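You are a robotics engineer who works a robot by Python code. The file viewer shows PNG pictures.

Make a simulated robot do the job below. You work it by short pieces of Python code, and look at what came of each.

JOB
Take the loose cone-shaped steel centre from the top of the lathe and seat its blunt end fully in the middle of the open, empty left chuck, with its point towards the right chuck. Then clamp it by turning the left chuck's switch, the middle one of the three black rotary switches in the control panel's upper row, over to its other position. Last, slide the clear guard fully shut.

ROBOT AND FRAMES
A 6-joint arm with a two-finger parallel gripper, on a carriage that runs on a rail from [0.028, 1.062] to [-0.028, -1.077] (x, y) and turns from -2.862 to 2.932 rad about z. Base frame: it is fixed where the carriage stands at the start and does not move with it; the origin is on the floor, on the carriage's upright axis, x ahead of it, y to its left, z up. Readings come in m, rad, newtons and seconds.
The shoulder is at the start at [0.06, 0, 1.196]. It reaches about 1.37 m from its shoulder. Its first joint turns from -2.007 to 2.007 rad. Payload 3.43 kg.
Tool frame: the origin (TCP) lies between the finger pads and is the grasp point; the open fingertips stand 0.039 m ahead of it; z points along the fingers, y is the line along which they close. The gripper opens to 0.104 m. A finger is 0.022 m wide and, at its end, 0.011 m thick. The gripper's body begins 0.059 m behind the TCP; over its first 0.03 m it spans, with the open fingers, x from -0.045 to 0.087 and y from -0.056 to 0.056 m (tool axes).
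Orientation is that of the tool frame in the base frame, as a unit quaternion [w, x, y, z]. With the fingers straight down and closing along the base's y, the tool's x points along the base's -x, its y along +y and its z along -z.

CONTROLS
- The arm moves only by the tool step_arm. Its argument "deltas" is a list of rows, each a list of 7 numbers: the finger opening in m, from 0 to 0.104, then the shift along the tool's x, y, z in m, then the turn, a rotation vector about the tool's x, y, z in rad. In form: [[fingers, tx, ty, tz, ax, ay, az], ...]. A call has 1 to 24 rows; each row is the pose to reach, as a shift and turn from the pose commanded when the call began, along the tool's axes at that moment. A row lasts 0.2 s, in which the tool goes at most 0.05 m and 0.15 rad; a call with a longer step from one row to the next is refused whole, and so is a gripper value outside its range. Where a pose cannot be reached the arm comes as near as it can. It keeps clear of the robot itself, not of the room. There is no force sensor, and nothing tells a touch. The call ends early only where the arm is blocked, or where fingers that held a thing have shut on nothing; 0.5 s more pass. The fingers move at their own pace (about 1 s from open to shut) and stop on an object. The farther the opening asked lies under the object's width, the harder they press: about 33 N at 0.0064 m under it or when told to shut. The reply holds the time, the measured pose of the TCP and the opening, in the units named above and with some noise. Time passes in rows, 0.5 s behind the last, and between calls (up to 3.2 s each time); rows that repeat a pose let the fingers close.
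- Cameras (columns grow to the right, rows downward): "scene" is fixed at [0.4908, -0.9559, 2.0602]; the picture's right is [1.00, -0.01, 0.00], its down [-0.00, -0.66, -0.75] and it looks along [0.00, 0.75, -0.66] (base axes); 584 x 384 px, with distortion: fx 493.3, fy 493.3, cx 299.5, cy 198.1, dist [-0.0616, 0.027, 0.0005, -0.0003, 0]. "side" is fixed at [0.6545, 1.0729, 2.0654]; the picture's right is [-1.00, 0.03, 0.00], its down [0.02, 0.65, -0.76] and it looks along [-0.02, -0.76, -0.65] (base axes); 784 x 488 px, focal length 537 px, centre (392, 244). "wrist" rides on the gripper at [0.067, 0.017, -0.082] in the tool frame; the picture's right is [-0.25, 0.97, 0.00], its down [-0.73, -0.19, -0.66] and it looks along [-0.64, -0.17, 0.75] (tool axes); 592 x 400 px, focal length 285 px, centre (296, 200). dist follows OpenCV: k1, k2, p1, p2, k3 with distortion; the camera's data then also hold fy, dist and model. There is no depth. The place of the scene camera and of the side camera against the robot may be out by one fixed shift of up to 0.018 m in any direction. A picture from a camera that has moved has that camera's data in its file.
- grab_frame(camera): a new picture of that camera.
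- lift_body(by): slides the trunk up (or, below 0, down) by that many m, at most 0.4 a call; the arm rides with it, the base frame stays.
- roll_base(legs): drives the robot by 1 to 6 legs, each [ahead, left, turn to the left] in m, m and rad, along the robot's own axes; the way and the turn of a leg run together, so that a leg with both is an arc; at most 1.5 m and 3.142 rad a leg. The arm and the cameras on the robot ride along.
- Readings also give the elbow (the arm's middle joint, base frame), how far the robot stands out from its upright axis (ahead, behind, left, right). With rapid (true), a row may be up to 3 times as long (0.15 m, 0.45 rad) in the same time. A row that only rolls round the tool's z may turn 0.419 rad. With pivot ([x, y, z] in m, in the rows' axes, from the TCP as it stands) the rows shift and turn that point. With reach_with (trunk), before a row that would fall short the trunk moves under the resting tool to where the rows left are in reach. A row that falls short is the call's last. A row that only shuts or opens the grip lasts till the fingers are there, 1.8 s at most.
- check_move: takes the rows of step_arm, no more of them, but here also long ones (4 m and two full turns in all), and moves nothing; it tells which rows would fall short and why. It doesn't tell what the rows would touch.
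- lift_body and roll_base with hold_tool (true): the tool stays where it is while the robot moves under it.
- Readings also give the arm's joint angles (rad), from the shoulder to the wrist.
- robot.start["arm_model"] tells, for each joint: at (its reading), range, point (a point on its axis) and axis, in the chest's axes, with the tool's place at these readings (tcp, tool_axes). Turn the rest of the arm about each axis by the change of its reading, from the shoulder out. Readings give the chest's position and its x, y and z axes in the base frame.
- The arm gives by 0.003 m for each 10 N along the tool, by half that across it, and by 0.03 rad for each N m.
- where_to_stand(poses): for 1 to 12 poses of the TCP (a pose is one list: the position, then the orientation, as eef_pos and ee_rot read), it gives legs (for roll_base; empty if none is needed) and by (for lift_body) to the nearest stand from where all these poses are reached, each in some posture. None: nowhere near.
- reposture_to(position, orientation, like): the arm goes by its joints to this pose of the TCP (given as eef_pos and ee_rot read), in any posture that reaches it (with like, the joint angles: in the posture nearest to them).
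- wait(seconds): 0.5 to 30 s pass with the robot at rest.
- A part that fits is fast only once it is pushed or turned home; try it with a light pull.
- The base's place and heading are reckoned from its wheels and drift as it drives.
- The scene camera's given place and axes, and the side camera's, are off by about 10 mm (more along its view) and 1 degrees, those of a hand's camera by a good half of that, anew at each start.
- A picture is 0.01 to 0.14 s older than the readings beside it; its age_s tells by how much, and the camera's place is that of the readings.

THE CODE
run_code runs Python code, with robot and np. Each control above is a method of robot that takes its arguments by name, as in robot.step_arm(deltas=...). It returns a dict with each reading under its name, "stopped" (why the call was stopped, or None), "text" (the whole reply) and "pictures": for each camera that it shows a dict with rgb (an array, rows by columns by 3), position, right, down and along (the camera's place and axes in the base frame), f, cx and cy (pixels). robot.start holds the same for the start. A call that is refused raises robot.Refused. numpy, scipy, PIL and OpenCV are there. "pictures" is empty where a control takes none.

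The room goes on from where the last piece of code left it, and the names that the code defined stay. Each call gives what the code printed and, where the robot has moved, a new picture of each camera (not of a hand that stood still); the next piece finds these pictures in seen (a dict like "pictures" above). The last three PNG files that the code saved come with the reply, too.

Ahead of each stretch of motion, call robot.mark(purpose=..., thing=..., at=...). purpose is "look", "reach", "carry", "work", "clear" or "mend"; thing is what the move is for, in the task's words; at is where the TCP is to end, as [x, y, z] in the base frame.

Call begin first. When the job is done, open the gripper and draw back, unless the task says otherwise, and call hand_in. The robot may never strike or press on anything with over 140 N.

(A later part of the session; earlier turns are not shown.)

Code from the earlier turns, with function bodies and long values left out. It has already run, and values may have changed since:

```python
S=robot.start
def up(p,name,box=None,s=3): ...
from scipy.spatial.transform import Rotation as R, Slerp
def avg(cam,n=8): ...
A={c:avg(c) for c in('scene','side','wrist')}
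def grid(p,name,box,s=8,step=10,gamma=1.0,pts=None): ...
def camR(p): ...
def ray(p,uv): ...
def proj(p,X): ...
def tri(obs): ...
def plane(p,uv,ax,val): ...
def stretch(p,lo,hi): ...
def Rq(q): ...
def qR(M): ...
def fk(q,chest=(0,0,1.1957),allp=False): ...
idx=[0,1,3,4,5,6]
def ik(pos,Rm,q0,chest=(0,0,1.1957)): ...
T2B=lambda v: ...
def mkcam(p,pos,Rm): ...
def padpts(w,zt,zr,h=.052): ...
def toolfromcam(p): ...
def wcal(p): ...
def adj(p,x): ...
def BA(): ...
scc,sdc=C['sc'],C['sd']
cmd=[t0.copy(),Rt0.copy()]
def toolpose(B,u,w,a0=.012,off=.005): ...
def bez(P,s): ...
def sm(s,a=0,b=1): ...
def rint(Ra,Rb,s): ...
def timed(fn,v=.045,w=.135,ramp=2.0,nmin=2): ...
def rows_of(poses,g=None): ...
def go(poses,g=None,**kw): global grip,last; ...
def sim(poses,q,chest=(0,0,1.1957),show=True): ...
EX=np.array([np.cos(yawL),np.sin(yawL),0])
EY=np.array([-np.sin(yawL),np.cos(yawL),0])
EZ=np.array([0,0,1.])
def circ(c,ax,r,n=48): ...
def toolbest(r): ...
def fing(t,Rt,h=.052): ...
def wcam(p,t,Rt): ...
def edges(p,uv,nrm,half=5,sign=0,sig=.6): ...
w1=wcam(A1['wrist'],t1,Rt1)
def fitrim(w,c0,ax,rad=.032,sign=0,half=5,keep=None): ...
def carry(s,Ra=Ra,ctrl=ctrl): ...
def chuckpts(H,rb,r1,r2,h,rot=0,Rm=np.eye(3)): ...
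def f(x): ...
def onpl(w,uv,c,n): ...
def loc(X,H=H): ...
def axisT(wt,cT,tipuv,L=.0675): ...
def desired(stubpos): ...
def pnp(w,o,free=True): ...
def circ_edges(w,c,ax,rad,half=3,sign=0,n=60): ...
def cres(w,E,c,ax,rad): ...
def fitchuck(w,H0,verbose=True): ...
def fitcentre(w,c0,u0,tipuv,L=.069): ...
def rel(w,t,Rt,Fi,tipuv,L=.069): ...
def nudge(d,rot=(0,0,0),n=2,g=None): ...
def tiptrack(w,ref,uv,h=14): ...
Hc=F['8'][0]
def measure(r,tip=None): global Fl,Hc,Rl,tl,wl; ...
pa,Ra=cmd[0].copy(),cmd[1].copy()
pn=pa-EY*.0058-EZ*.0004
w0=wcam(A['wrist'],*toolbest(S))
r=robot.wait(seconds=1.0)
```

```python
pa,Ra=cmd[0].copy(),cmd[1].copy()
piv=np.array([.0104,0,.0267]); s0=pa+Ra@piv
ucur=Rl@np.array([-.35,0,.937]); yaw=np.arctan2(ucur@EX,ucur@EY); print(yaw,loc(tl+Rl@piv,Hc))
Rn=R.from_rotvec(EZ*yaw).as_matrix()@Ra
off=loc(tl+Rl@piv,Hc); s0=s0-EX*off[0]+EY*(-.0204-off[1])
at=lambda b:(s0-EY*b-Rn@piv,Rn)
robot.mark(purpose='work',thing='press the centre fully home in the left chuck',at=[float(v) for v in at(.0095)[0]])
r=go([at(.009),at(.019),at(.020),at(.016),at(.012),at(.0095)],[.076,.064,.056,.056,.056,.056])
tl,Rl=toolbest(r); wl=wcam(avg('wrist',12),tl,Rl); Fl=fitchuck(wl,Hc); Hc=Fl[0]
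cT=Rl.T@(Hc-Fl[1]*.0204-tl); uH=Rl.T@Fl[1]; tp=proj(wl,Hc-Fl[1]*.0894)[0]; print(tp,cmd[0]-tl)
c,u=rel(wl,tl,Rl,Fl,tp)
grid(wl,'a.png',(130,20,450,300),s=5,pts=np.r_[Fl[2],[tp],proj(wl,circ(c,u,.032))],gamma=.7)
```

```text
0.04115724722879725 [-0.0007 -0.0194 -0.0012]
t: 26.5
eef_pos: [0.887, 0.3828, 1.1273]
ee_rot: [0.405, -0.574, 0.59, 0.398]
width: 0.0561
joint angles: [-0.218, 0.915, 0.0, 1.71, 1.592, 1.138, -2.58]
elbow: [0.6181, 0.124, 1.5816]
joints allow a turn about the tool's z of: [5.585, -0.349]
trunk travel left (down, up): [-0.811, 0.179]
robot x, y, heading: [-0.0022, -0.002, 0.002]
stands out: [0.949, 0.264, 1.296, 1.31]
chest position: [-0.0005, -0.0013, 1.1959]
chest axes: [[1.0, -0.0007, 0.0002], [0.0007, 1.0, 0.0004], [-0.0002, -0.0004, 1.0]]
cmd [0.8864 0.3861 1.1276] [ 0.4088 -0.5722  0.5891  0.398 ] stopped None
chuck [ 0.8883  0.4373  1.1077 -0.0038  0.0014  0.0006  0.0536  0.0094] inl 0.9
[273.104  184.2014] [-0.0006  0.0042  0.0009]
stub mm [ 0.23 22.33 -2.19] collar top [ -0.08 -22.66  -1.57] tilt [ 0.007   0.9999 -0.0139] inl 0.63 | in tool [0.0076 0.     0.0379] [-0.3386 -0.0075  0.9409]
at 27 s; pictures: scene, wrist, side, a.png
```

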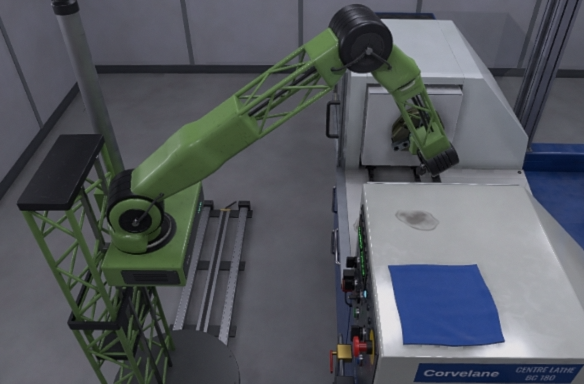

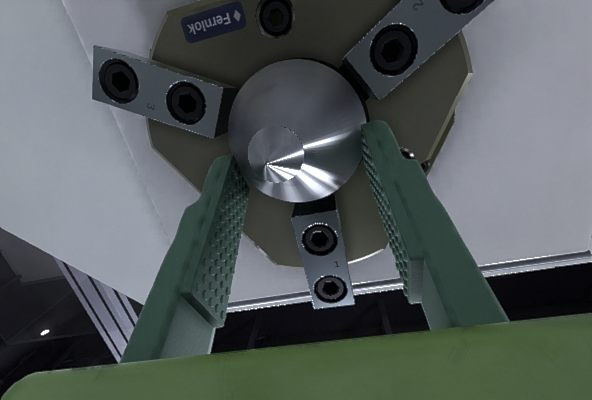

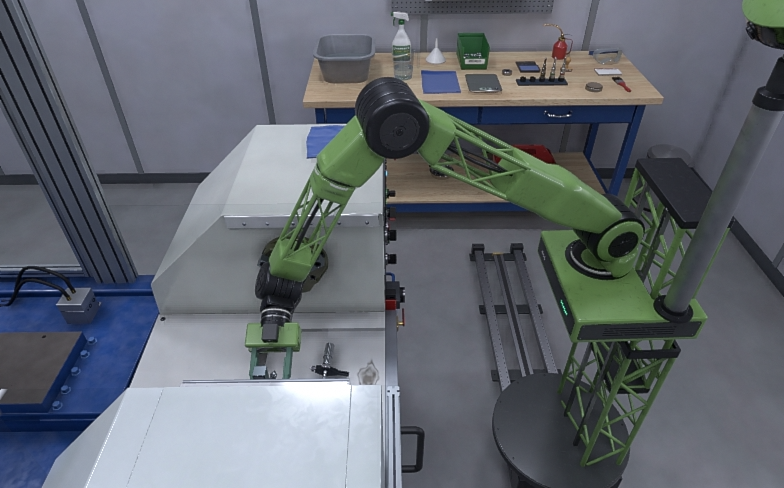

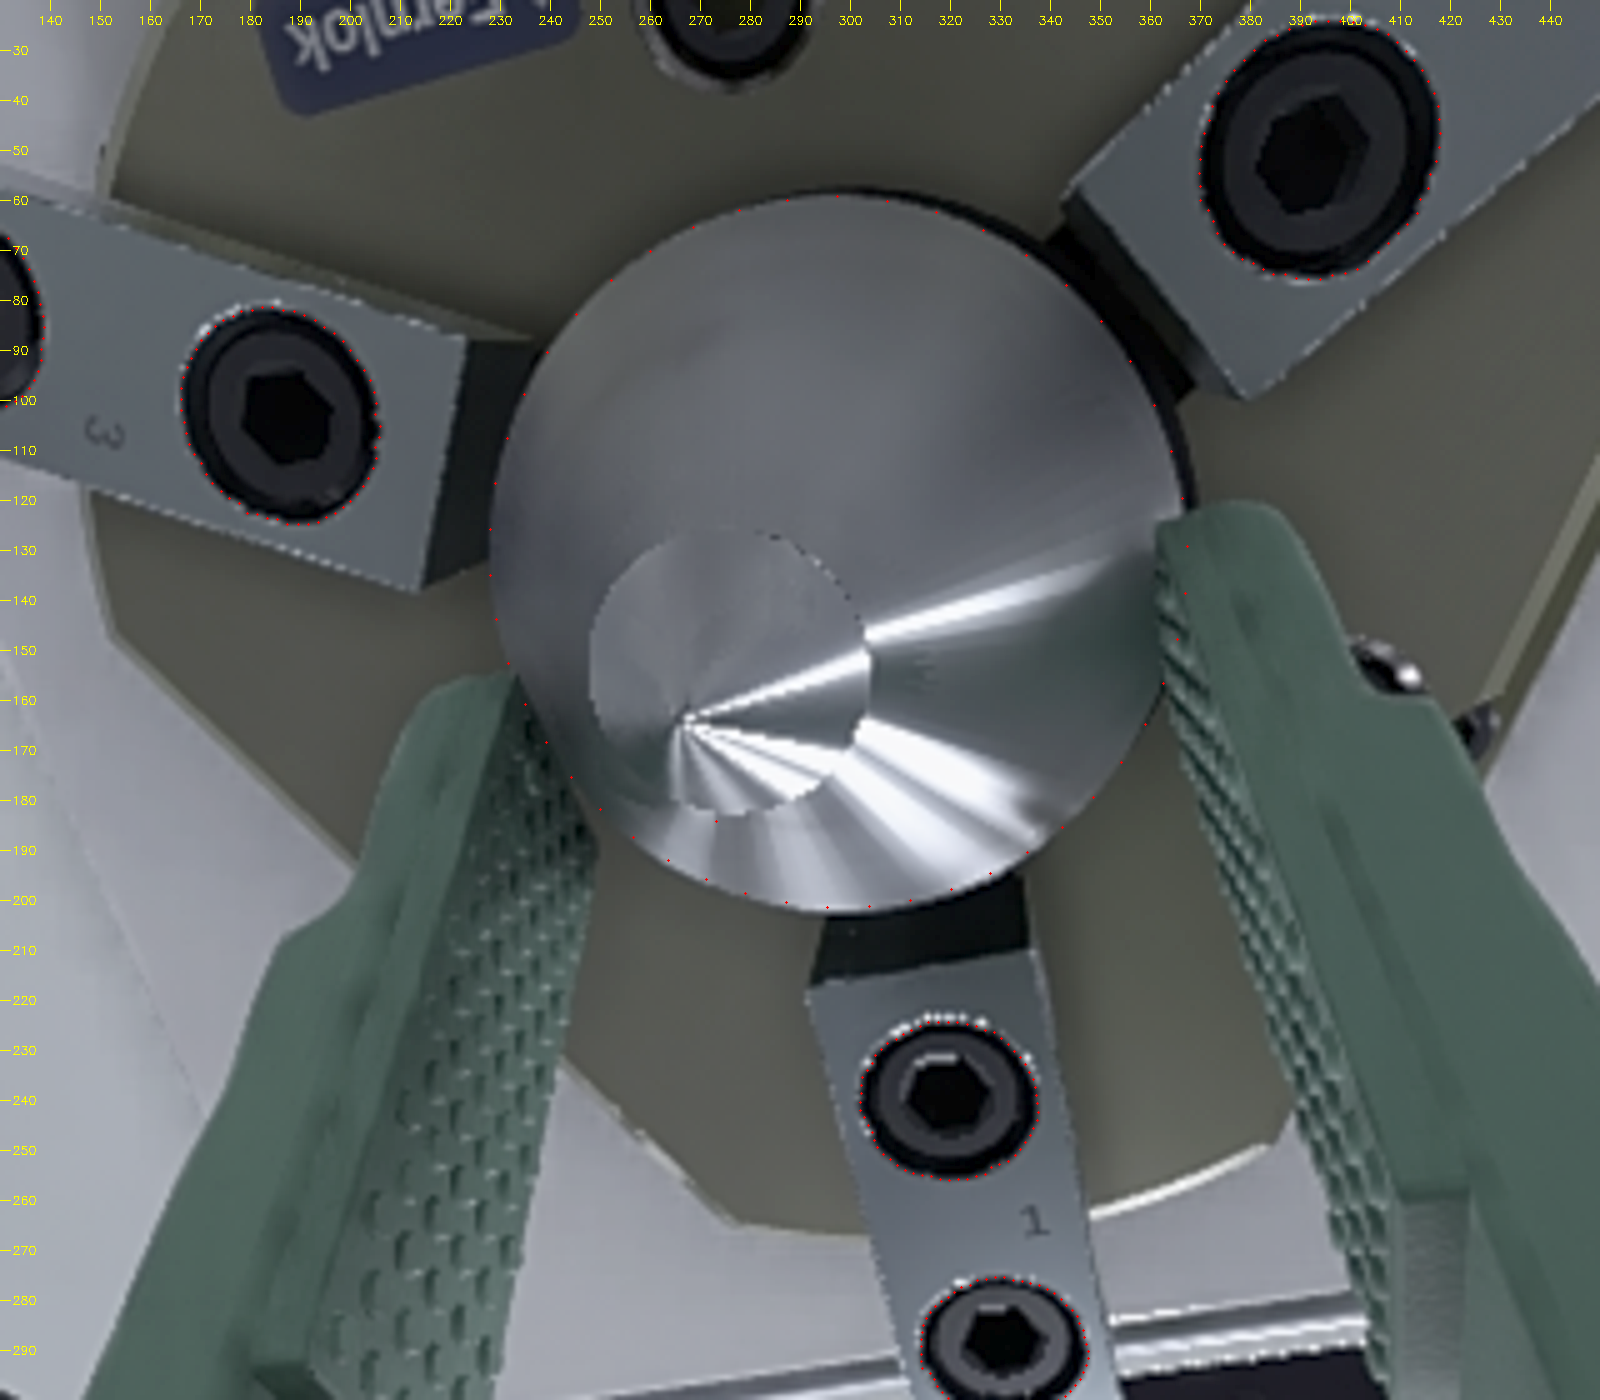

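```python
cT=Rl.T@(c-tl); uH=Rl.T@(EY+EZ*.05)
c,u=rel(wl,tl,Rl,Fl,(266.3,164.5))
print('corner',loc(tl+Rl@[.0105,.028,.030],Hc),loc(tl+Rl@[.0105,-.028,.030],Hc))
```

```text
stub mm [ 0.28 22.34  0.41] collar top [  0.06 -22.6   -1.92] tilt [0.0049 0.9986 0.0518] inl 0.81 | in tool [ 0.0079 -0.0001  0.0381] [-0.3996 -0.0052  0.9167]
corner [-0.028  -0.0311 -0.0013] [ 0.028  -0.0311 -0.0015]
at 27 s; pictures: none, as the robot has not moved
```

```python
F1=np.array([.6025,-.1190,1.093])
Kc=onpl(w0,(236.6,234.6),F1,EX); Kt=onpl(w0,(230.6,241.6),F1,EX); Kb=onpl(w0,(243.8,226),F1,EX)
print(Kc,Kt,Kb,np.degrees(np.arctan2(-(Kt-Kb)@EY,(Kt-Kb)[2])),np.linalg.norm(Kt-Kb))
print(tri([(w0,(230.6,241.6)),(w1,(287,60))]),tri([(w0,(304,225)),(w1,(379.5,33.3))]))
print('panel',onpl(w0,(195,307.5),np.array([.6242,-.2949,1.1895]),EX))
def Rsw(a):  # a: pointer angle, clockwise from up as the robot sees it
    x=-(EZ*np.cos(a)-EY*np.sin(a)); return np.array([x,np.cross(EX,x),EX]).T
def Rh(tilt):
    z=EX*np.cos(tilt)-EZ*np.sin(tilt); x=-EZ*np.cos(tilt)-EX*np.sin(tilt); return np.array([x,np.cross(z,x),z]).T
ch=np.array([0,0,1.1957-.49])
for b,a in((.075,.78),(.006,.78),(.006,-.78),(.075,-.78)):
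    print(b,a,ik(Kc-EX*b,Rsw(a),[.6,0,0,2.4,-.7,-1,.4],ch))
q=[-1,.3,0,2,1,-1,-.5]
for y in(.54,.4,.27,.13,.01,-.02):
    q,e=ik(np.array([.585+(y-.54)*.0262,y,1.1]),Rh(0),q,ch); print(y,q,round(e,4))
qn=np.array(r['joint angles'])
pa,Ra=cmd[0].copy(),cmd[1].copy()
pA=np.array([.53,.30,1.30]); RA=R.from_rotvec([0,0,-.45]).as_matrix()@R.from_rotvec(-EX*.45).as_matrix()@Ra
out=timed(lambda s:(bez([pa,pa+[0,-.05,.015],pa+[0,-.06,.15],pa+[-.15,-.07,.16],pA],s),rint(Ra,RA,sm(s,.25,1))),v=.045,ramp=2.5)
qA=sim(out,qn)
pA2=pA-[0,0,.15]
qA2,e=ik(pA2,RA,qA,ch); print(qA2,e)
qB,e=ik(Kc-EX*.075,Rsw(.78),[.6,0,0,2.4,-.7,-1,.4],ch)
for s in np.linspace(0,1,11):
    p,Rm=fk(qA2+(qB-qA2)*s,ch); print(p,Rm[:,2],Rm[:,0])
```

```text
[ 0.5996 -0.2311  1.091 ] [ 0.5993 -0.2394  1.103 ] [ 0.5998 -0.2209  1.0757] 34.08127721795954 0.032940251084426525
(array([ 0.596 , -0.236 ,  1.1068]), [array([ 0.4, -0. ]), array([-0.4, -0.1])]) (array([ 0.5997, -0.1181,  1.1106]), [array([0.1, 0. ]), array([-0.1, -0. ])])
panel [ 0.6242 -0.2947  1.1879]
0.075 0.78 (array([ 0.7295, -0.083 ,  0.    ,  2.4782, -0.8569, -1.0264,  1.3189]), np.float64(1.5904096307196605e-10))
0.006 0.78 (array([ 0.615 , -0.0048,  0.    ,  2.3963, -0.7396, -0.9681,  1.2573]), np.float64(7.959491257137181e-11))
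0.006 -0.78 (array([ 0.615 , -0.0048,  0.    ,  2.3963, -0.7396, -0.9681, -0.3026]), np.float64(2.0405143314016353e-13))
0.075 -0.78 (array([ 0.7295, -0.083 ,  0.    ,  2.4782, -0.857 , -1.0264, -0.2411]), np.float64(3.1951533982901444e-09))
0.54 [-1.0533  0.2893  0.      1.9629  1.2458 -1.1957 -0.8272] 0.0
0.4 [-0.923   0.1405  0.      2.1879  1.1136 -1.1341 -0.7101] 0.0
0.27 [-0.7373  0.0112  0.      2.3525  0.9311 -1.0392 -0.598 ] 0.0
0.13 [-0.4248 -0.1039  0.      2.4723  0.595  -0.8911 -0.4022] 0.0
0.01 [-0.0526 -0.1527  0.      2.5154  0.1106 -0.795  -0.0777] 0.0
-0.02 [ 0.0486 -0.1541  0.      2.5165 -0.0313 -0.792   0.022 ] 0.0
[0.886 0.378 1.131] [-0.21  0.91  1.72  1.6   1.14 -2.59] 0.0 wrist [0.881 0.177 1.206] elbow [0.62 0.12 1.58]
[0.884 0.361 1.15 ] [-0.19  0.88  1.73  1.57  1.15 -2.57] 0.0 wrist [0.879 0.16  1.225] elbow [0.61 0.11 1.6 ]
[0.873 0.344 1.186] [-0.18  0.83  1.77  1.55  1.16 -2.55] 0.0 wrist [0.866 0.143 1.262] elbow [0.59 0.09 1.63]
[0.848 0.333 1.22 ] [-0.18  0.74  1.84  1.55  1.08 -2.51] 0.0 wrist [0.832 0.138 1.307] elbow [0.55 0.09 1.67]
[0.815 0.326 1.246] [-0.19  0.65  1.93  1.58  0.97 -2.47] 0.0 wrist [0.784 0.14  1.349] elbow [0.51 0.09 1.72]
[0.776 0.321 1.265] [-0.21  0.57  2.03  1.61  0.85 -2.44] 0.0 wrist [0.733 0.147 1.383] elbow [0.46 0.09 1.75]
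[0.734 0.316 1.277] [-0.24  0.49  2.12  1.65  0.74 -2.42] 0.0 wrist [0.682 0.155 1.408] elbow [0.42 0.09 1.78]
[0.692 0.313 1.285] [-0.28  0.43  2.2   1.7   0.65 -2.42] 0.0 wrist [0.633 0.162 1.426] elbow [0.38 0.09 1.8 ]
[0.649 0.309 1.291] [-0.31  0.37  2.28  1.76  0.59 -2.44] 0.0 wrist [0.585 0.167 1.438] elbow [0.34 0.09 1.82]
[0.606 0.306 1.295] [-0.34  0.32  2.36  1.83  0.54 -2.47] 0.0 wrist [0.539 0.17  1.447] elbow [0.3  0.09 1.84]
[0.564 0.303 1.298] [-0.37  0.27  2.43  1.91  0.51 -2.52] 0.0 wrist [0.497 0.17  1.452] elbow [0.27 0.08 1.85]
[0.539 0.301 1.299] [-0.39  0.24  2.47  1.96  0.5  -2.56] 0.0 wrist [0.47  0.169 1.454] elbow [0.26 0.08 1.85]
[0.53 0.3  1.3 ] [-0.4   0.23  2.49  1.98  0.5  -2.57] 0.0 wrist [0.462 0.168 1.455] elbow [0.25 0.08 1.86]
[-0.3967 -0.0928  0.      1.9647  0.6951  0.7647 -1.084 ] 4.030013901719157e-11
[0.53 0.3  1.15] [ 0.3187  0.6143 -0.7218] [-0.3324 -0.6408 -0.6921]
[0.5835 0.2163 1.124 ] [ 0.5133  0.4459 -0.7333] [-0.5166 -0.5218 -0.6789]
[0.6208 0.1294 1.1081] [ 0.6636  0.2655 -0.6994] [-0.609  -0.3512 -0.7112]
[0.6424 0.0453 1.1006] [ 0.7723  0.0969 -0.6278] [-0.6078 -0.1748 -0.7746]
[ 0.6502 -0.031   1.0992] [ 0.8469 -0.0419 -0.5301] [-0.5311 -0.0201 -0.8471]
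[ 0.6465 -0.0962  1.1011] [ 0.8971 -0.1399 -0.4191] [-0.4072  0.1061 -0.9072]
[ 0.6337 -0.1484  1.1037] [ 0.9319 -0.1926 -0.3074] [-0.266   0.2132 -0.9401]
[ 0.614  -0.1871  1.1048] [ 0.9577 -0.2015 -0.2054] [-0.1345  0.3175 -0.9387]
[ 0.5887 -0.2128  1.1032] [ 0.9779 -0.1717 -0.1195] [-0.0341  0.4327 -0.9009]
[ 0.5587 -0.2263  1.0984] [ 0.9925 -0.1105 -0.0518] [ 0.0196  0.5635 -0.8259]
[ 0.5246 -0.2292  1.091 ] [ 0.9997 -0.0262 -0.    ] [ 0.0184  0.703  -0.7109]
at 27 s; pictures: none, as the robot has not moved
```

```python
pa,Ra=cmd[0].copy(),cmd[1].copy()
pA=np.array([.55,.29,1.27])
robot.mark(purpose='clear',thing='cone-shaped steel centre, seated in the left chuck',at=[float(v) for v in pA])
pb=pa-EY*.007
out=[(pa-EY*.003,Ra),(pb,Ra)]+timed(lambda s:(bez([pb,pb+[0,-.05,.010],pb+[0,-.055,.15],pb+[-.15,-.065,.15],pA],s),rint(Ra,RA,sm(s,.25,1))),v=.045,ramp=2.5)
qA=sim(out,qn,show=False); print(qA, robot.check_move(deltas=rows_of(out))['text'])
assert qA[3]<2.55
gs=[.056]*6+list(np.linspace(.056,.032,len(out)-6))
r=go(out,gs)
S9={c:avg(c,8) for c in('scene','side')}
grid(S9['scene'],'a.png',(370,90,470,175),s=10,gamma=.6)
grid(S9['side'],'b.png',(235,335,315,395),s=12,gamma=.7)
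```

```text
[-0.3589  0.3008  0.      2.4901  2.0403  0.5461 -2.6831] every row is in reach
t: 30.0
eef_pos: [0.5512, 0.2903, 1.2687]
ee_rot: [0.319, -0.481, 0.793, 0.194]
width: 0.0318
joint angles: [-0.36, 0.304, 0.0, 2.489, 2.047, 0.546, -2.688]
elbow: [0.296, 0.085, 1.8412]
joints allow a turn about the tool's z of: [5.585, -0.349]
trunk travel left (down, up): [-0.811, 0.179]
robot x, y, heading: [-0.0022, -0.0018, 0.002]
stands out: [0.59, 0.263, 1.296, 1.311]
chest position: [-0.0002, -0.0008, 1.1959]
chest axes: [[1.0, 0.0, -0.0001], [0.0, 1.0, 0.0], [0.0001, 0.0, 1.0]]
cmd [0.55 0.29 1.27] [ 0.3187 -0.4819  0.7929  0.1937] stopped None
at 30 s; pictures: scene, wrist, side, a.png, b.png
```

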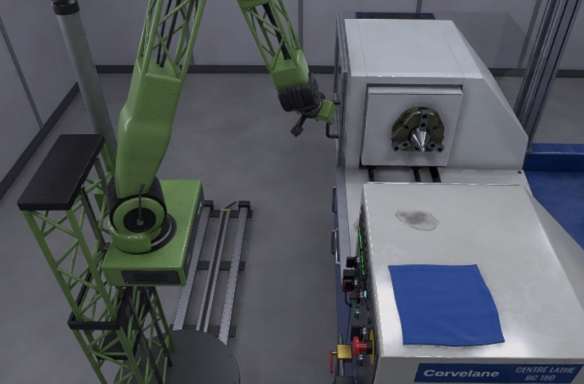

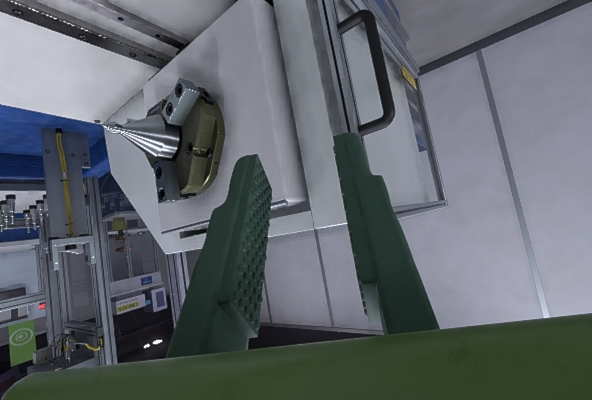

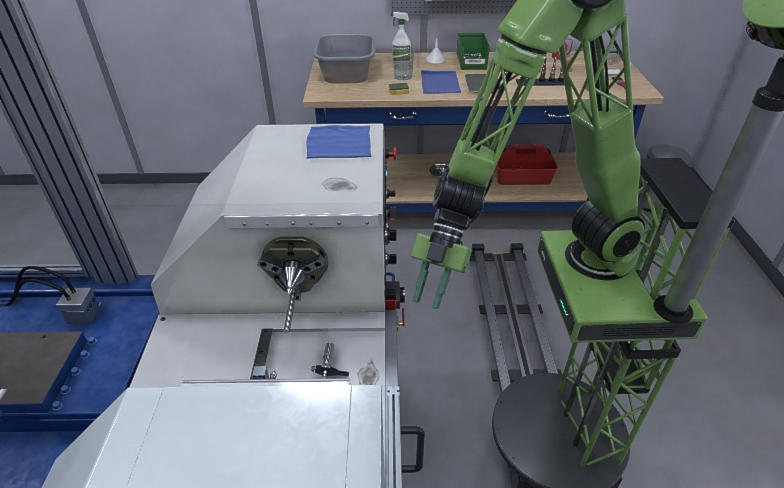

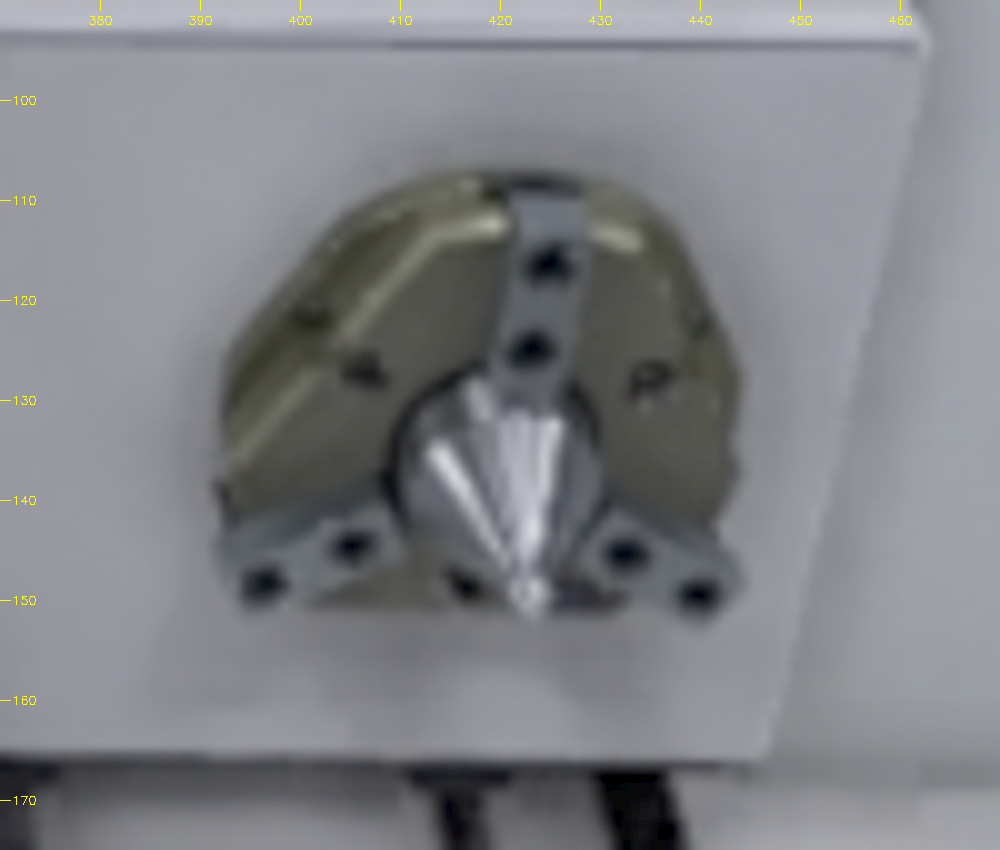

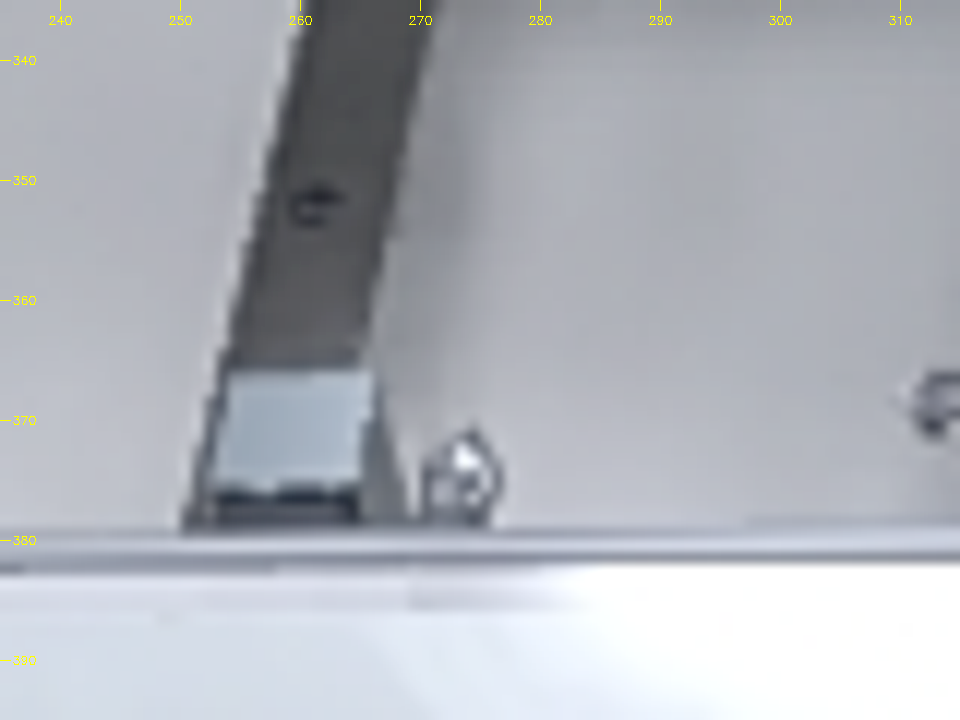

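```python
t9,Rt9=toolbest(r); w9=wcam(avg('wrist',10),t9,Rt9)
grid(w9,'a.png',(90,60,280,220),s=7,gamma=.6)
grid(w9,'b.png',(310,0,450,180),s=7,gamma=.6)
robot.mark(purpose='reach',thing="left chuck's switch",at=[.594,-.231,1.092])
ra=robot.lift_body(by=-.15); print(ra['text'])
r=robot.lift_body(by=-.34,hold_tool=True); print(r['text'])
cmd[0],cmd[1]=toolbest(r); print(cmd)
```

```text
t: 32.4
eef_pos: [0.5512, 0.2911, 1.1184]
ee_rot: [0.319, -0.482, 0.792, 0.194]
width: 0.0318
joint angles: [-0.36, 0.304, 0.0, 2.489, 2.044, 0.546, -2.686]
elbow: [0.2951, 0.0856, 1.6879]
trunk travel left (down, up): [-0.661, 0.329]
robot x, y, heading: [-0.0022, -0.0018, 0.002]
stands out: [0.59, 0.263, 1.296, 1.311]
chest position: [-0.0004, 0.0, 1.0456]
chest axes: [[1.0, 0.0, 0.0], [0.0, 1.0, 0.0], [0.0, 0.0, 1.0]]
t: 34.5
eef_pos: [0.5509, 0.291, 1.1188]
ee_rot: [0.319, -0.481, 0.793, 0.192]
width: 0.0318
joint angles: [-0.36, 0.141, 0.0, 2.37, 1.552, 0.48, -2.124]
elbow: [0.195, 0.0526, 1.6202]
out of reach, approached as far as the arm can: row 1
trunk travel left (down, up): [-0.555, 0.435]
robot x, y, heading: [-0.0022, -0.0018, 0.002]
stands out: [0.59, 0.263, 1.296, 1.311]
chest position: [-0.0007, 0.0001, 0.9413]
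chest axes: [[1.0, 0.0, 0.0], [0.0, 1.0, 0.0], [0.0, 0.0, 1.0]]
[array([0.5507, 0.2909, 1.1189]), array([[-0.3328, -0.8868,  0.3207],
       [-0.6405,  0.4622,  0.6133],
       [-0.6921, -0.0013, -0.7218]])]
at 35 s; pictures: scene, wrist, side, a.png, b.png
```

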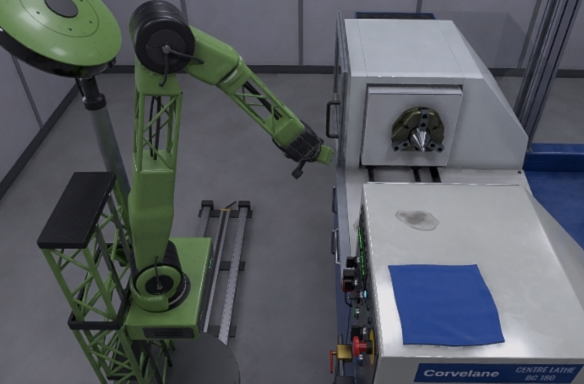

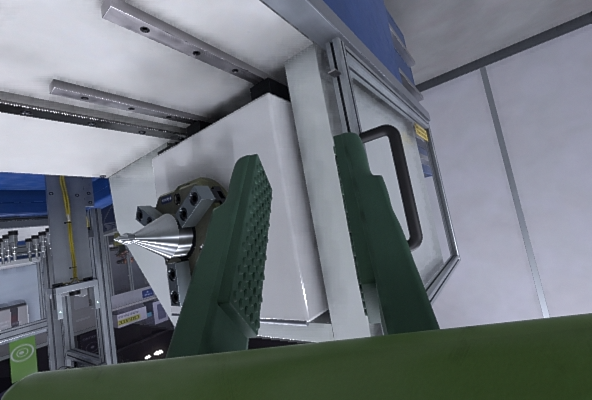

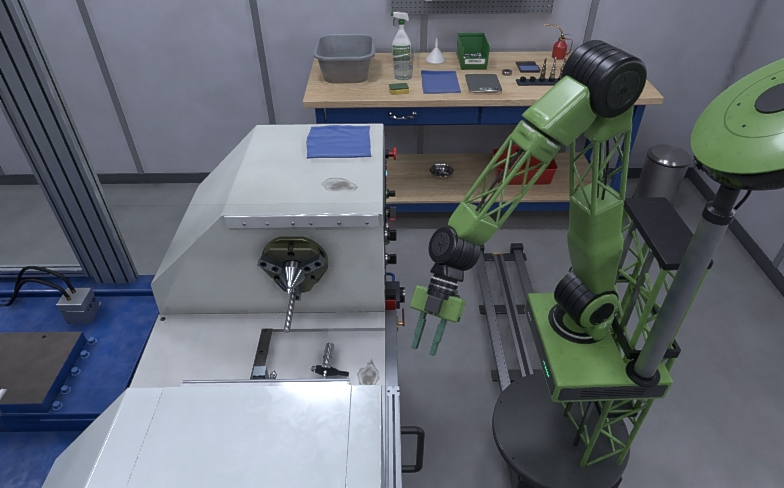

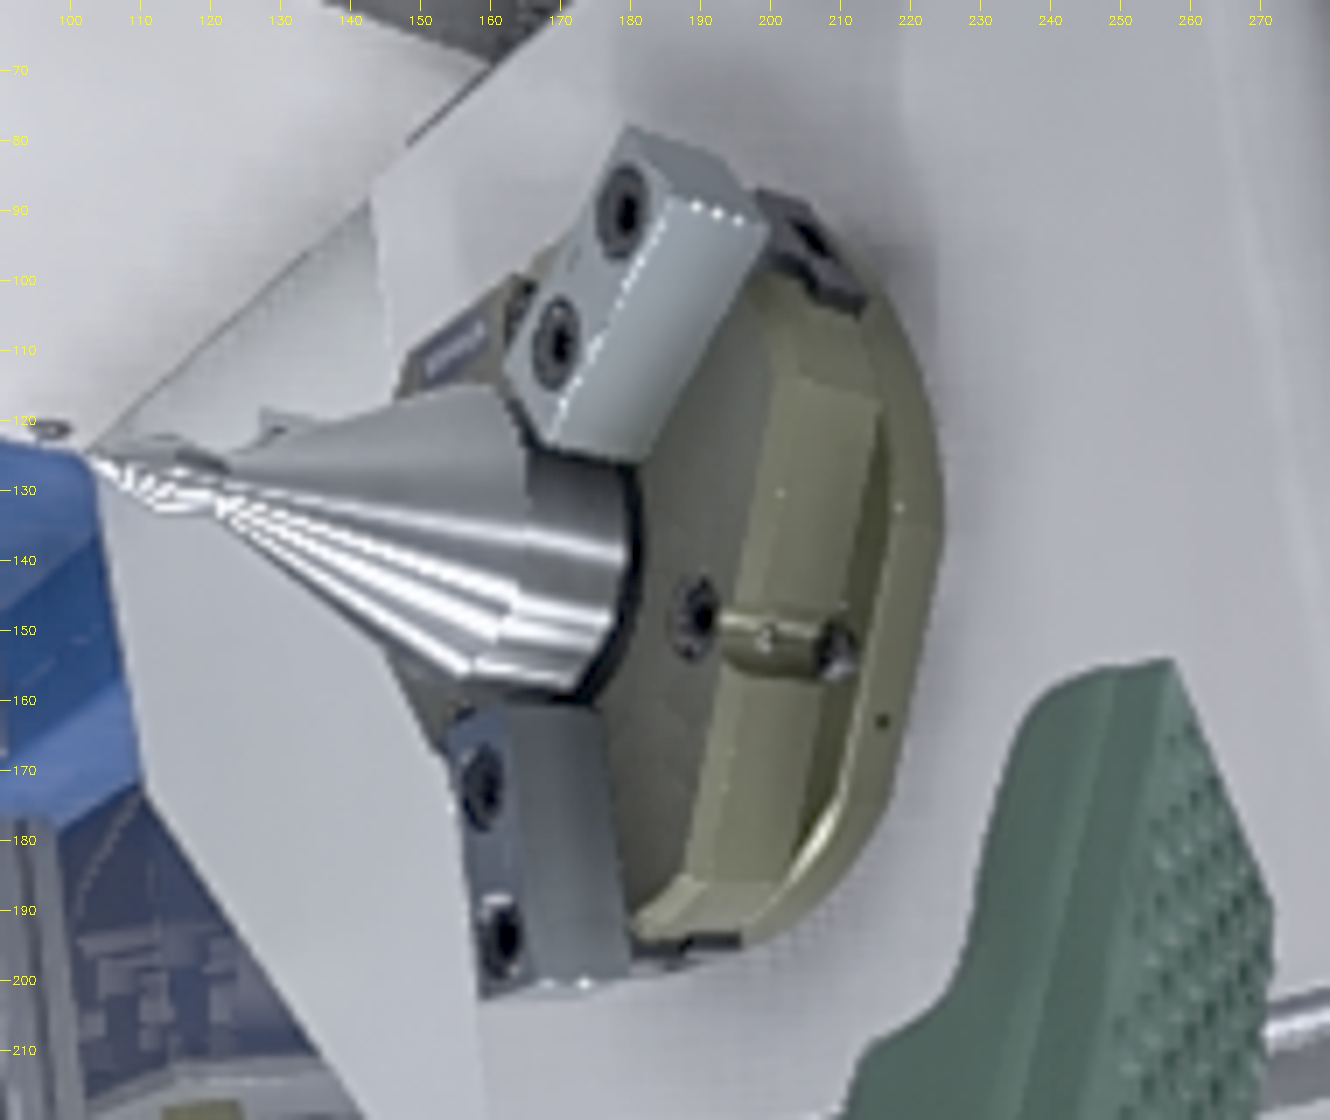

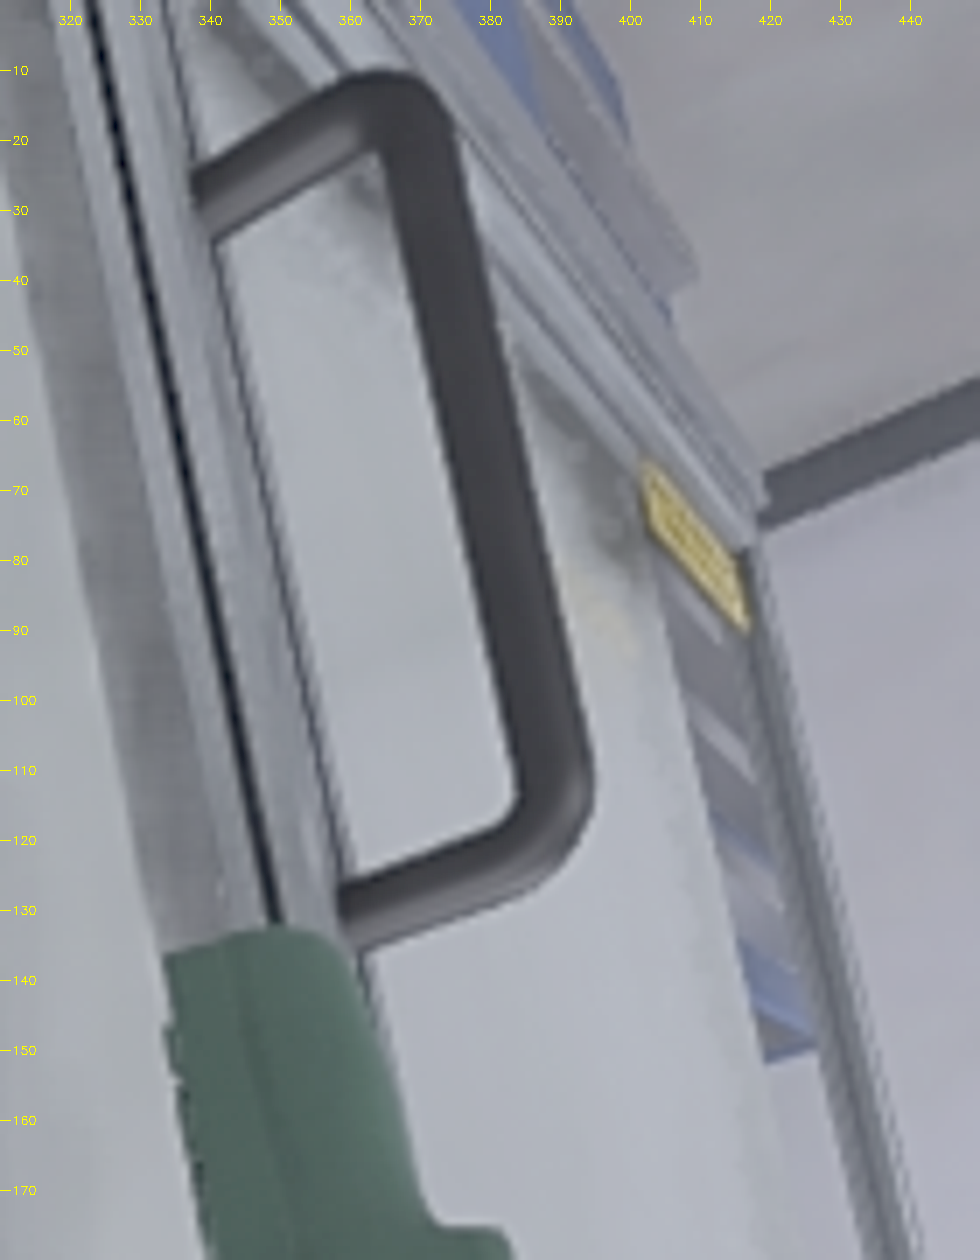

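```python
t10,Rt10=toolbest(r); w10=wcam(avg('wrist',10),t10,Rt10); r10=r
def pl(p,Rm): return [float(v) for v in p]+qR(Rm)
sw=[pl(Kc-EX*b,Rsw(a)) for b,a in((.07,.6),(.006,.6),(.006,-.6),(.07,-.6))]
hd=lambda t:[pl(np.array([.585+(y-.54)*.0262,y,1.1]),Rh(t)) for y in(.54,.27,.13,.0)]
print(robot.where_to_stand(poses=sw)['text'])
print(robot.where_to_stand(poses=hd(0))['text'])
print(robot.where_to_stand(poses=hd(.35))['text'])
print(robot.where_to_stand(poses=sw+hd(.35))['text'])
print('head',tri([(scc,(50,22)),(sdc,(775,112))]))
print('handle',tri([(w9,(367.5,16.5)),(w10,(392.5,131)),(sdc,(419,468.5))]),tri([(w9,(387.5,118)),(w10,(416,243)),(sdc,(421,430.5))]))
wt=wcam(w9,np.zeros(3),np.eye(3)); print('tips at 32',plane(wt,(257.5,154),0,.0103),plane(wt,(333,136.3),0,.0103))
```

```text
legs: [[0.0047, 0.1793, 0.0], [0.0, 0.0, 0.262]]
by: 0.0
legs: None
by: None
legs: None
by: None
legs: None
by: None
head (array([-0.0945,  0.1701,  1.6076]), [array([1.7, 1.7]), array([ 2.5, -2.1])])
handle (array([0.5851, 0.543 , 1.0333]), [array([ 0.1, -0.6]), array([0.5, 0.3]), array([-0.4, -0. ])]) (array([0.5859, 0.5394, 1.166 ]), [array([ 1., -1.]), array([0.2, 0.7]), array([-0.8, -0. ])])
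tips at 32 [ 0.0103 -0.0165  0.0256] [0.0103 0.0164 0.0257]
at 35 s; pictures: scene, wrist, side
```

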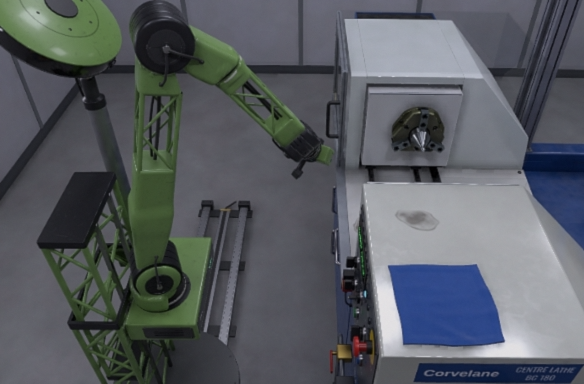

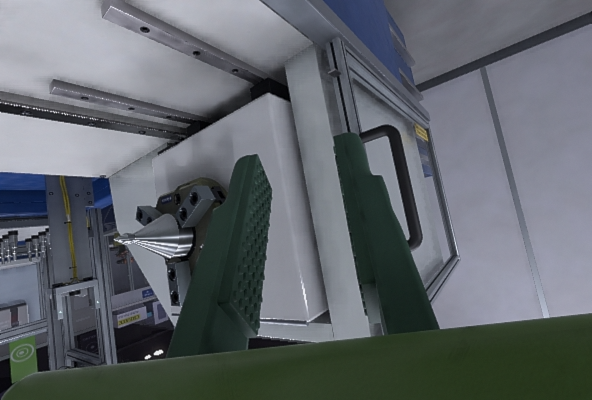

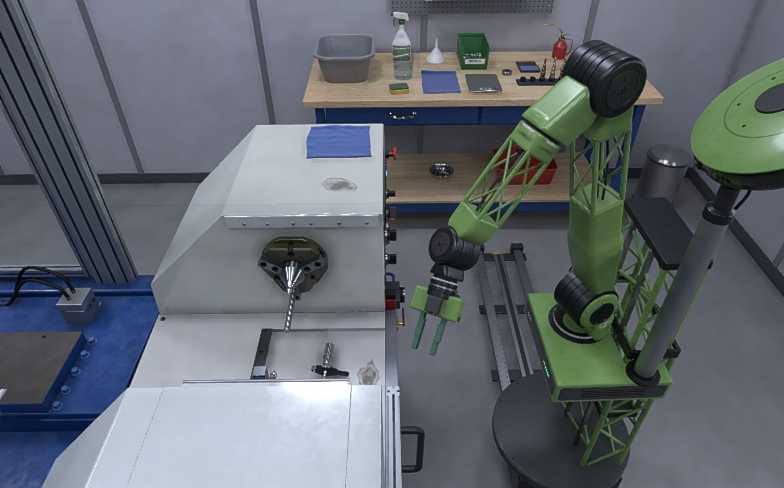

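```python
ch=np.array(r10['chest position']); qn=np.array(r10['joint angles'])
a0=np.radians(35)
pB=Kc-EX*.08+EY*.61
qB,e=ik(pB,Rsw(a0),[-.9,.2,0,2.4,1.1,-1.2,0],ch); print(pB,qB,e)
def swing(s):
    q=qn+(qB-qn)*s; b=np.sin(np.pi*s**.7); q[3]-=.2*b; q[1]+=.01*b
    p,Rm=fk(q,ch); return p+(1-s)*(cmd[0]-fk(qn,ch)[0]),Rm,q
PP=timed(swing,v=.04,w=.135,ramp=1.5)
for p,Rm,q in PP: print(p,q[idx].round(2),p+Rm[:,2]*.026)
P=[(p,Rm) for p,Rm,q in PP]
cm=robot.check_move(deltas=rows_of(P)); print(cm)
print(robot.check_move(deltas=rows_of(P+[(pB+EX*.075,Rsw(a0)),(pB+EX*.075,Rsw(-.8))]))['text'])
```

```text
[0.5356 0.3807 1.091 ] [-0.975   0.4622  0.      2.5231  1.0069 -1.4868  0.4789] 7.750541329342969e-11
[0.5621 0.295  1.1243] [-0.37  0.15  2.35  1.55  0.46 -2.1 ] [0.5709 0.3107 1.1056]
[0.5924 0.3058 1.1286] [-0.4   0.17  2.29  1.52  0.36 -1.96] [0.6027 0.32   1.1094]
[0.6144 0.3141 1.1256] [-0.44  0.19  2.26  1.49  0.24 -1.81] [0.6261 0.3263 1.1059]
[0.6298 0.3204 1.1197] [-0.47  0.21  2.23  1.45  0.12 -1.65] [0.6429 0.3307 1.0997]
[0.6406 0.3254 1.1124] [-0.51  0.23  2.22  1.42  0.01 -1.5 ] [0.655  0.3336 1.0923]
[0.6475 0.3292 1.1043] [-0.55  0.25  2.22  1.39 -0.11 -1.34] [0.6631 0.3353 1.0844]
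[0.6507 0.3322 1.0959] [-0.58  0.27  2.23  1.35 -0.23 -1.18] [0.6676 0.3362 1.0766]
[0.6506 0.3345 1.088 ] [-0.62  0.29  2.24  1.32 -0.36 -1.02] [0.6687 0.3366 1.0694]
[0.6473 0.3365 1.081 ] [-0.66  0.31  2.26  1.28 -0.48 -0.85] [0.6666 0.3368 1.0635]
[0.641  0.3385 1.0754] [-0.7   0.33  2.28  1.25 -0.61 -0.68] [0.6615 0.3373 1.0595]
[0.6319 0.3411 1.0719] [-0.74  0.35  2.31  1.21 -0.74 -0.51] [0.6536 0.3386 1.0578]
[0.6205 0.3445 1.0705] [-0.78  0.37  2.34  1.18 -0.87 -0.33] [0.6433 0.3413 1.0585]
[0.607  0.3492 1.0713] [-0.82  0.39  2.38  1.14 -1.   -0.16] [0.6308 0.3456 1.0616]
[0.5919 0.355  1.074 ] [-0.86  0.41  2.41  1.11 -1.12 -0.  ] [0.6166 0.3516 1.0666]
[0.5756 0.362  1.0782] [-0.9   0.43  2.45  1.07 -1.24  0.15] [0.6009 0.3591 1.0732]
[0.5583 0.37   1.0835] [-0.93  0.44  2.48  1.04 -1.35  0.3 ] [0.584  0.3679 1.0808]
[0.5417 0.3778 1.089 ] [-0.96  0.46  2.51  1.02 -1.45  0.43] [0.5677 0.3767 1.0883]
[0.5356 0.3807 1.091 ] [-0.98  0.46  2.52  1.01 -1.49  0.48] [0.5616 0.3801 1.091 ]
{'stopped': None, 'text': "would fall short: row 2, 3, 4, 5, 6, 7, 8, 9, 10, 11, 12, 13, 14, 15, 16, 17, 18 (row 2: the arm would meet the robot's body; short by 0.027 m and 0.087 rad; no clear posture reaches the last pose from here; with reach_with the robot looks for a place from which the rows are in reach)", 'would fall short': "row 2, 3, 4, 5, 6, 7, 8, 9, 10, 11, 12, 13, 14, 15, 16, 17, 18 (row 2: the arm would meet the robot's body; short by 0.027 m and 0.087 rad; no clear posture reaches the last pose from here; with reach_with the robot looks for a place from which the rows are in reach)", 'pictures': {}}
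would fall short: row 2, 3, 4, 5, 6, 7, 8, 9, 10, 11, 12, 13, 14, 15, 16, 17, 18, 19, 20 (row 2: the arm would meet the robot's body; short by 0.027 m and 0.087 rad; no clear posture reaches the last pose from here; with reach_with the robot looks for a place from which the rows are in reach)
at 35 s; pictures: scene, wrist, side
```

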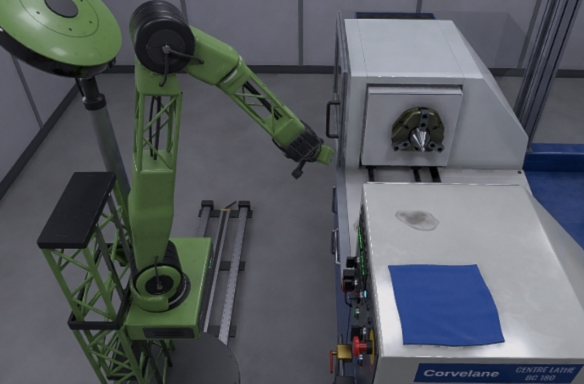

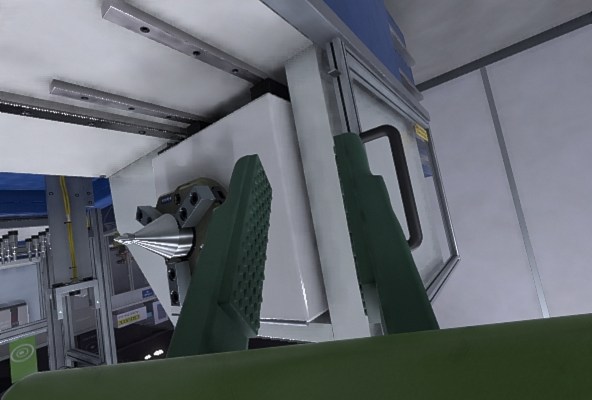

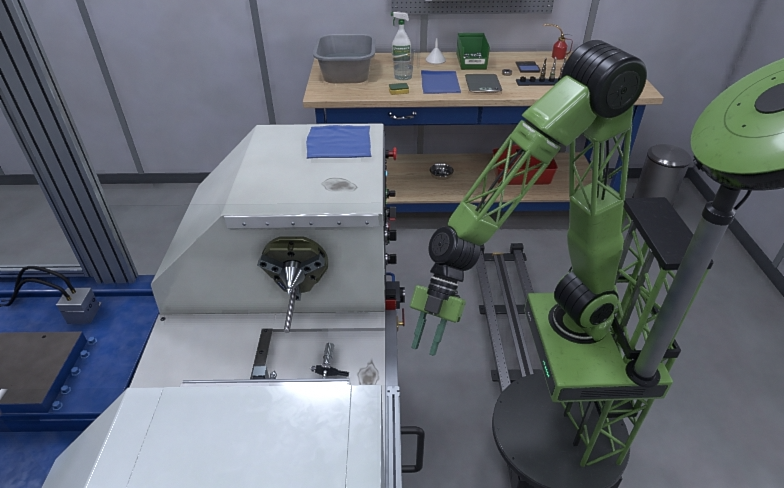

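```python
def probe(q):
    p,Rm=fk(q,ch); return robot.check_move(deltas=rows_of([(p,Rm)]))['text']
for j1 in(-.9,-.6,-.42,-.36,-.2,0,.3,.6,1.0):
    for j2 in(.05,.15,.3,.5):
        q=qn.copy();q[0]=j1;q[1]=j2;print(j1,j2,probe(q)[:200])
print(robot.where_to_stand(poses=[pl(pB,Rsw(a0))])['text'])
for t in (0,.35,.6):
  print(t,robot.where_to_stand(poses=hd(t)[:1])['text'],robot.where_to_stand(poses=hd(t)[3:])['text'])
```

```text
-0.9 0.05 would fall short: row 1 (row 1: the arm would meet the robot's body; short by 0.301 m and 0.541 rad; no clear posture reaches the last pose from here; with reach_with the robot looks for a place from 
-0.9 0.15 would fall short: row 1 (row 1: the arm would meet the robot's body; short by 0.298 m and 0.541 rad; no clear posture reaches the last pose from here; with reach_with the robot looks for a place from 
-0.9 0.3 would fall short: row 1 (row 1: the arm would meet the robot's body; short by 0.315 m and 0.559 rad; no clear posture reaches the last pose from here; with reach_with the robot looks for a place from 
-0.9 0.5 would fall short: row 1 (row 1: the arm would meet the robot's body; short by 0.365 m and 0.628 rad; no clear posture reaches the last pose from here; with reach_with the robot looks for a place from 
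-0.6 0.05 would fall short: row 1 (row 1: the arm would meet the robot's body; short by 0.14 m and 0.244 rad; no clear posture reaches the last pose from here; with reach_with the robot looks for a place from w
-0.6 0.15 would fall short: row 1 (row 1: the arm would meet the robot's body; short by 0.131 m and 0.227 rad; no clear posture reaches the last pose from here; with reach_with the robot looks for a place from 
-0.6 0.3 would fall short: row 1 (row 1: the arm would meet the robot's body; short by 0.158 m and 0.262 rad; no clear posture reaches the last pose from here; with reach_with the robot looks for a place from 
-0.6 0.5 would fall short: row 1 (row 1: the arm would meet the robot's body; short by 0.24 m and 0.419 rad; no clear posture reaches the last pose from here; with reach_with the robot looks for a place from w
-0.42 0.05 would fall short: row 1 (row 1: the arm would meet the robot's body; short by 0.053 m and 0.087 rad; no clear posture reaches the last pose from here; it does with the tool turned by [0.07, 0.175, 0.1
-0.42 0.15 would fall short: row 1 (row 1: the arm would meet the robot's body; short by 0.029 m and 0.052 rad; no clear posture reaches the last pose from here; it does with the tool turned by [0.07, 0.175, 0.1
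-0.42 0.3 would fall short: row 1 (row 1: the arm would meet the robot's body; short by 0.081 m and 0.14 rad; no clear posture reaches the last pose from here; it does with the tool turned by [0.105, 0.192, 0.1
-0.42 0.5 would fall short: row 1 (row 1: the arm would meet the robot's body; short by 0.175 m and 0.314 rad; no clear posture reaches the last pose from here; it does with the tool turned by [0.122, 0.192, 0.
-0.36 0.05 every row is in reach
-0.36 0.15 every row is in reach
-0.36 0.3 every row is in reach
-0.36 0.5 every row is in reach
-0.2 0.05 every row is in reach
-0.2 0.15 every row is in reach
-0.2 0.3 every row is in reach
-0.2 0.5 every row is in reach
0 0.05 every row is in reach
0 0.15 every row is in reach
0 0.3 every row is in reach
0 0.5 every row is in reach
0.3 0.05 every row is in reach
0.3 0.15 every row is in reach
0.3 0.3 every row is in reach
0.3 0.5 every row is in reach
0.6 0.05 would fall short: row 1 (row 1: the arm would meet the robot's body; short by 0.142 m and 0.262 rad; no clear posture reaches the last pose from here; it does with the tool turned by [-0.349, -0.07, -
0.6 0.15 would fall short: row 1 (row 1: the arm would meet the robot's body; short by 0.15 m and 0.279 rad; no clear posture reaches the last pose from here; it does with the tool turned by [-0.384, -0.052, -
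0.6 0.3 would fall short: row 1 (row 1: the arm would meet the robot's body; short by 0.162 m and 0.279 rad; no clear posture reaches the last pose from here; with reach_with the robot looks for a place from 
0.6 0.5 would fall short: row 1 (row 1: the arm would meet the robot's body; short by 0.178 m and 0.314 rad; no clear posture reaches the last pose from here; with reach_with the robot looks for a place from 
1.0 0.05 would fall short: row 1 (row 1: the arm would meet the robot's body; short by 0.352 m and 0.663 rad; no clear posture reaches the last pose from here; with reach_with the robot looks for a place from 
1.0 0.15 would fall short: row 1 (row 1: joint 3 at its end (1 is at the shoulder); short by 0.444 m and 0.838 rad; no clear posture reaches the last pose from here; with reach_with the robot looks for a place
1.0 0.3 would fall short: row 1 (row 1: joint 3 at its end (1 is at the shoulder); short by 0.517 m and 0.96 rad; no clear posture reaches the last pose from here; with reach_with the robot looks for a place 
1.0 0.5 would fall short: row 1 (row 1: joint 3 at its end (1 is at the shoulder); short by 0.575 m and 1.047 rad; no clear posture reaches the last pose from here; with reach_with the robot looks for a place
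legs: [[0.0, 0.0, -0.262]]
by: 0.0
0 legs: [[0.0, 0.0, -0.262]]
by: 0.0 legs: [[-0.0017, -0.0652, 0.0], [0.0, 0.0, 0.262]]
by: -0.2
0.35 legs: [[0.0, 0.0, -0.262]]
by: 0.0 legs: [[-0.0032, -0.1205, 0.0], [0.0, 0.0, 0.262]]
by: -0.1
0.6 legs: [[0.0, 0.0, -0.262]]
by: 0.0 legs: []
by: -0.1
at 35 s; pictures: scene, wrist, side
```

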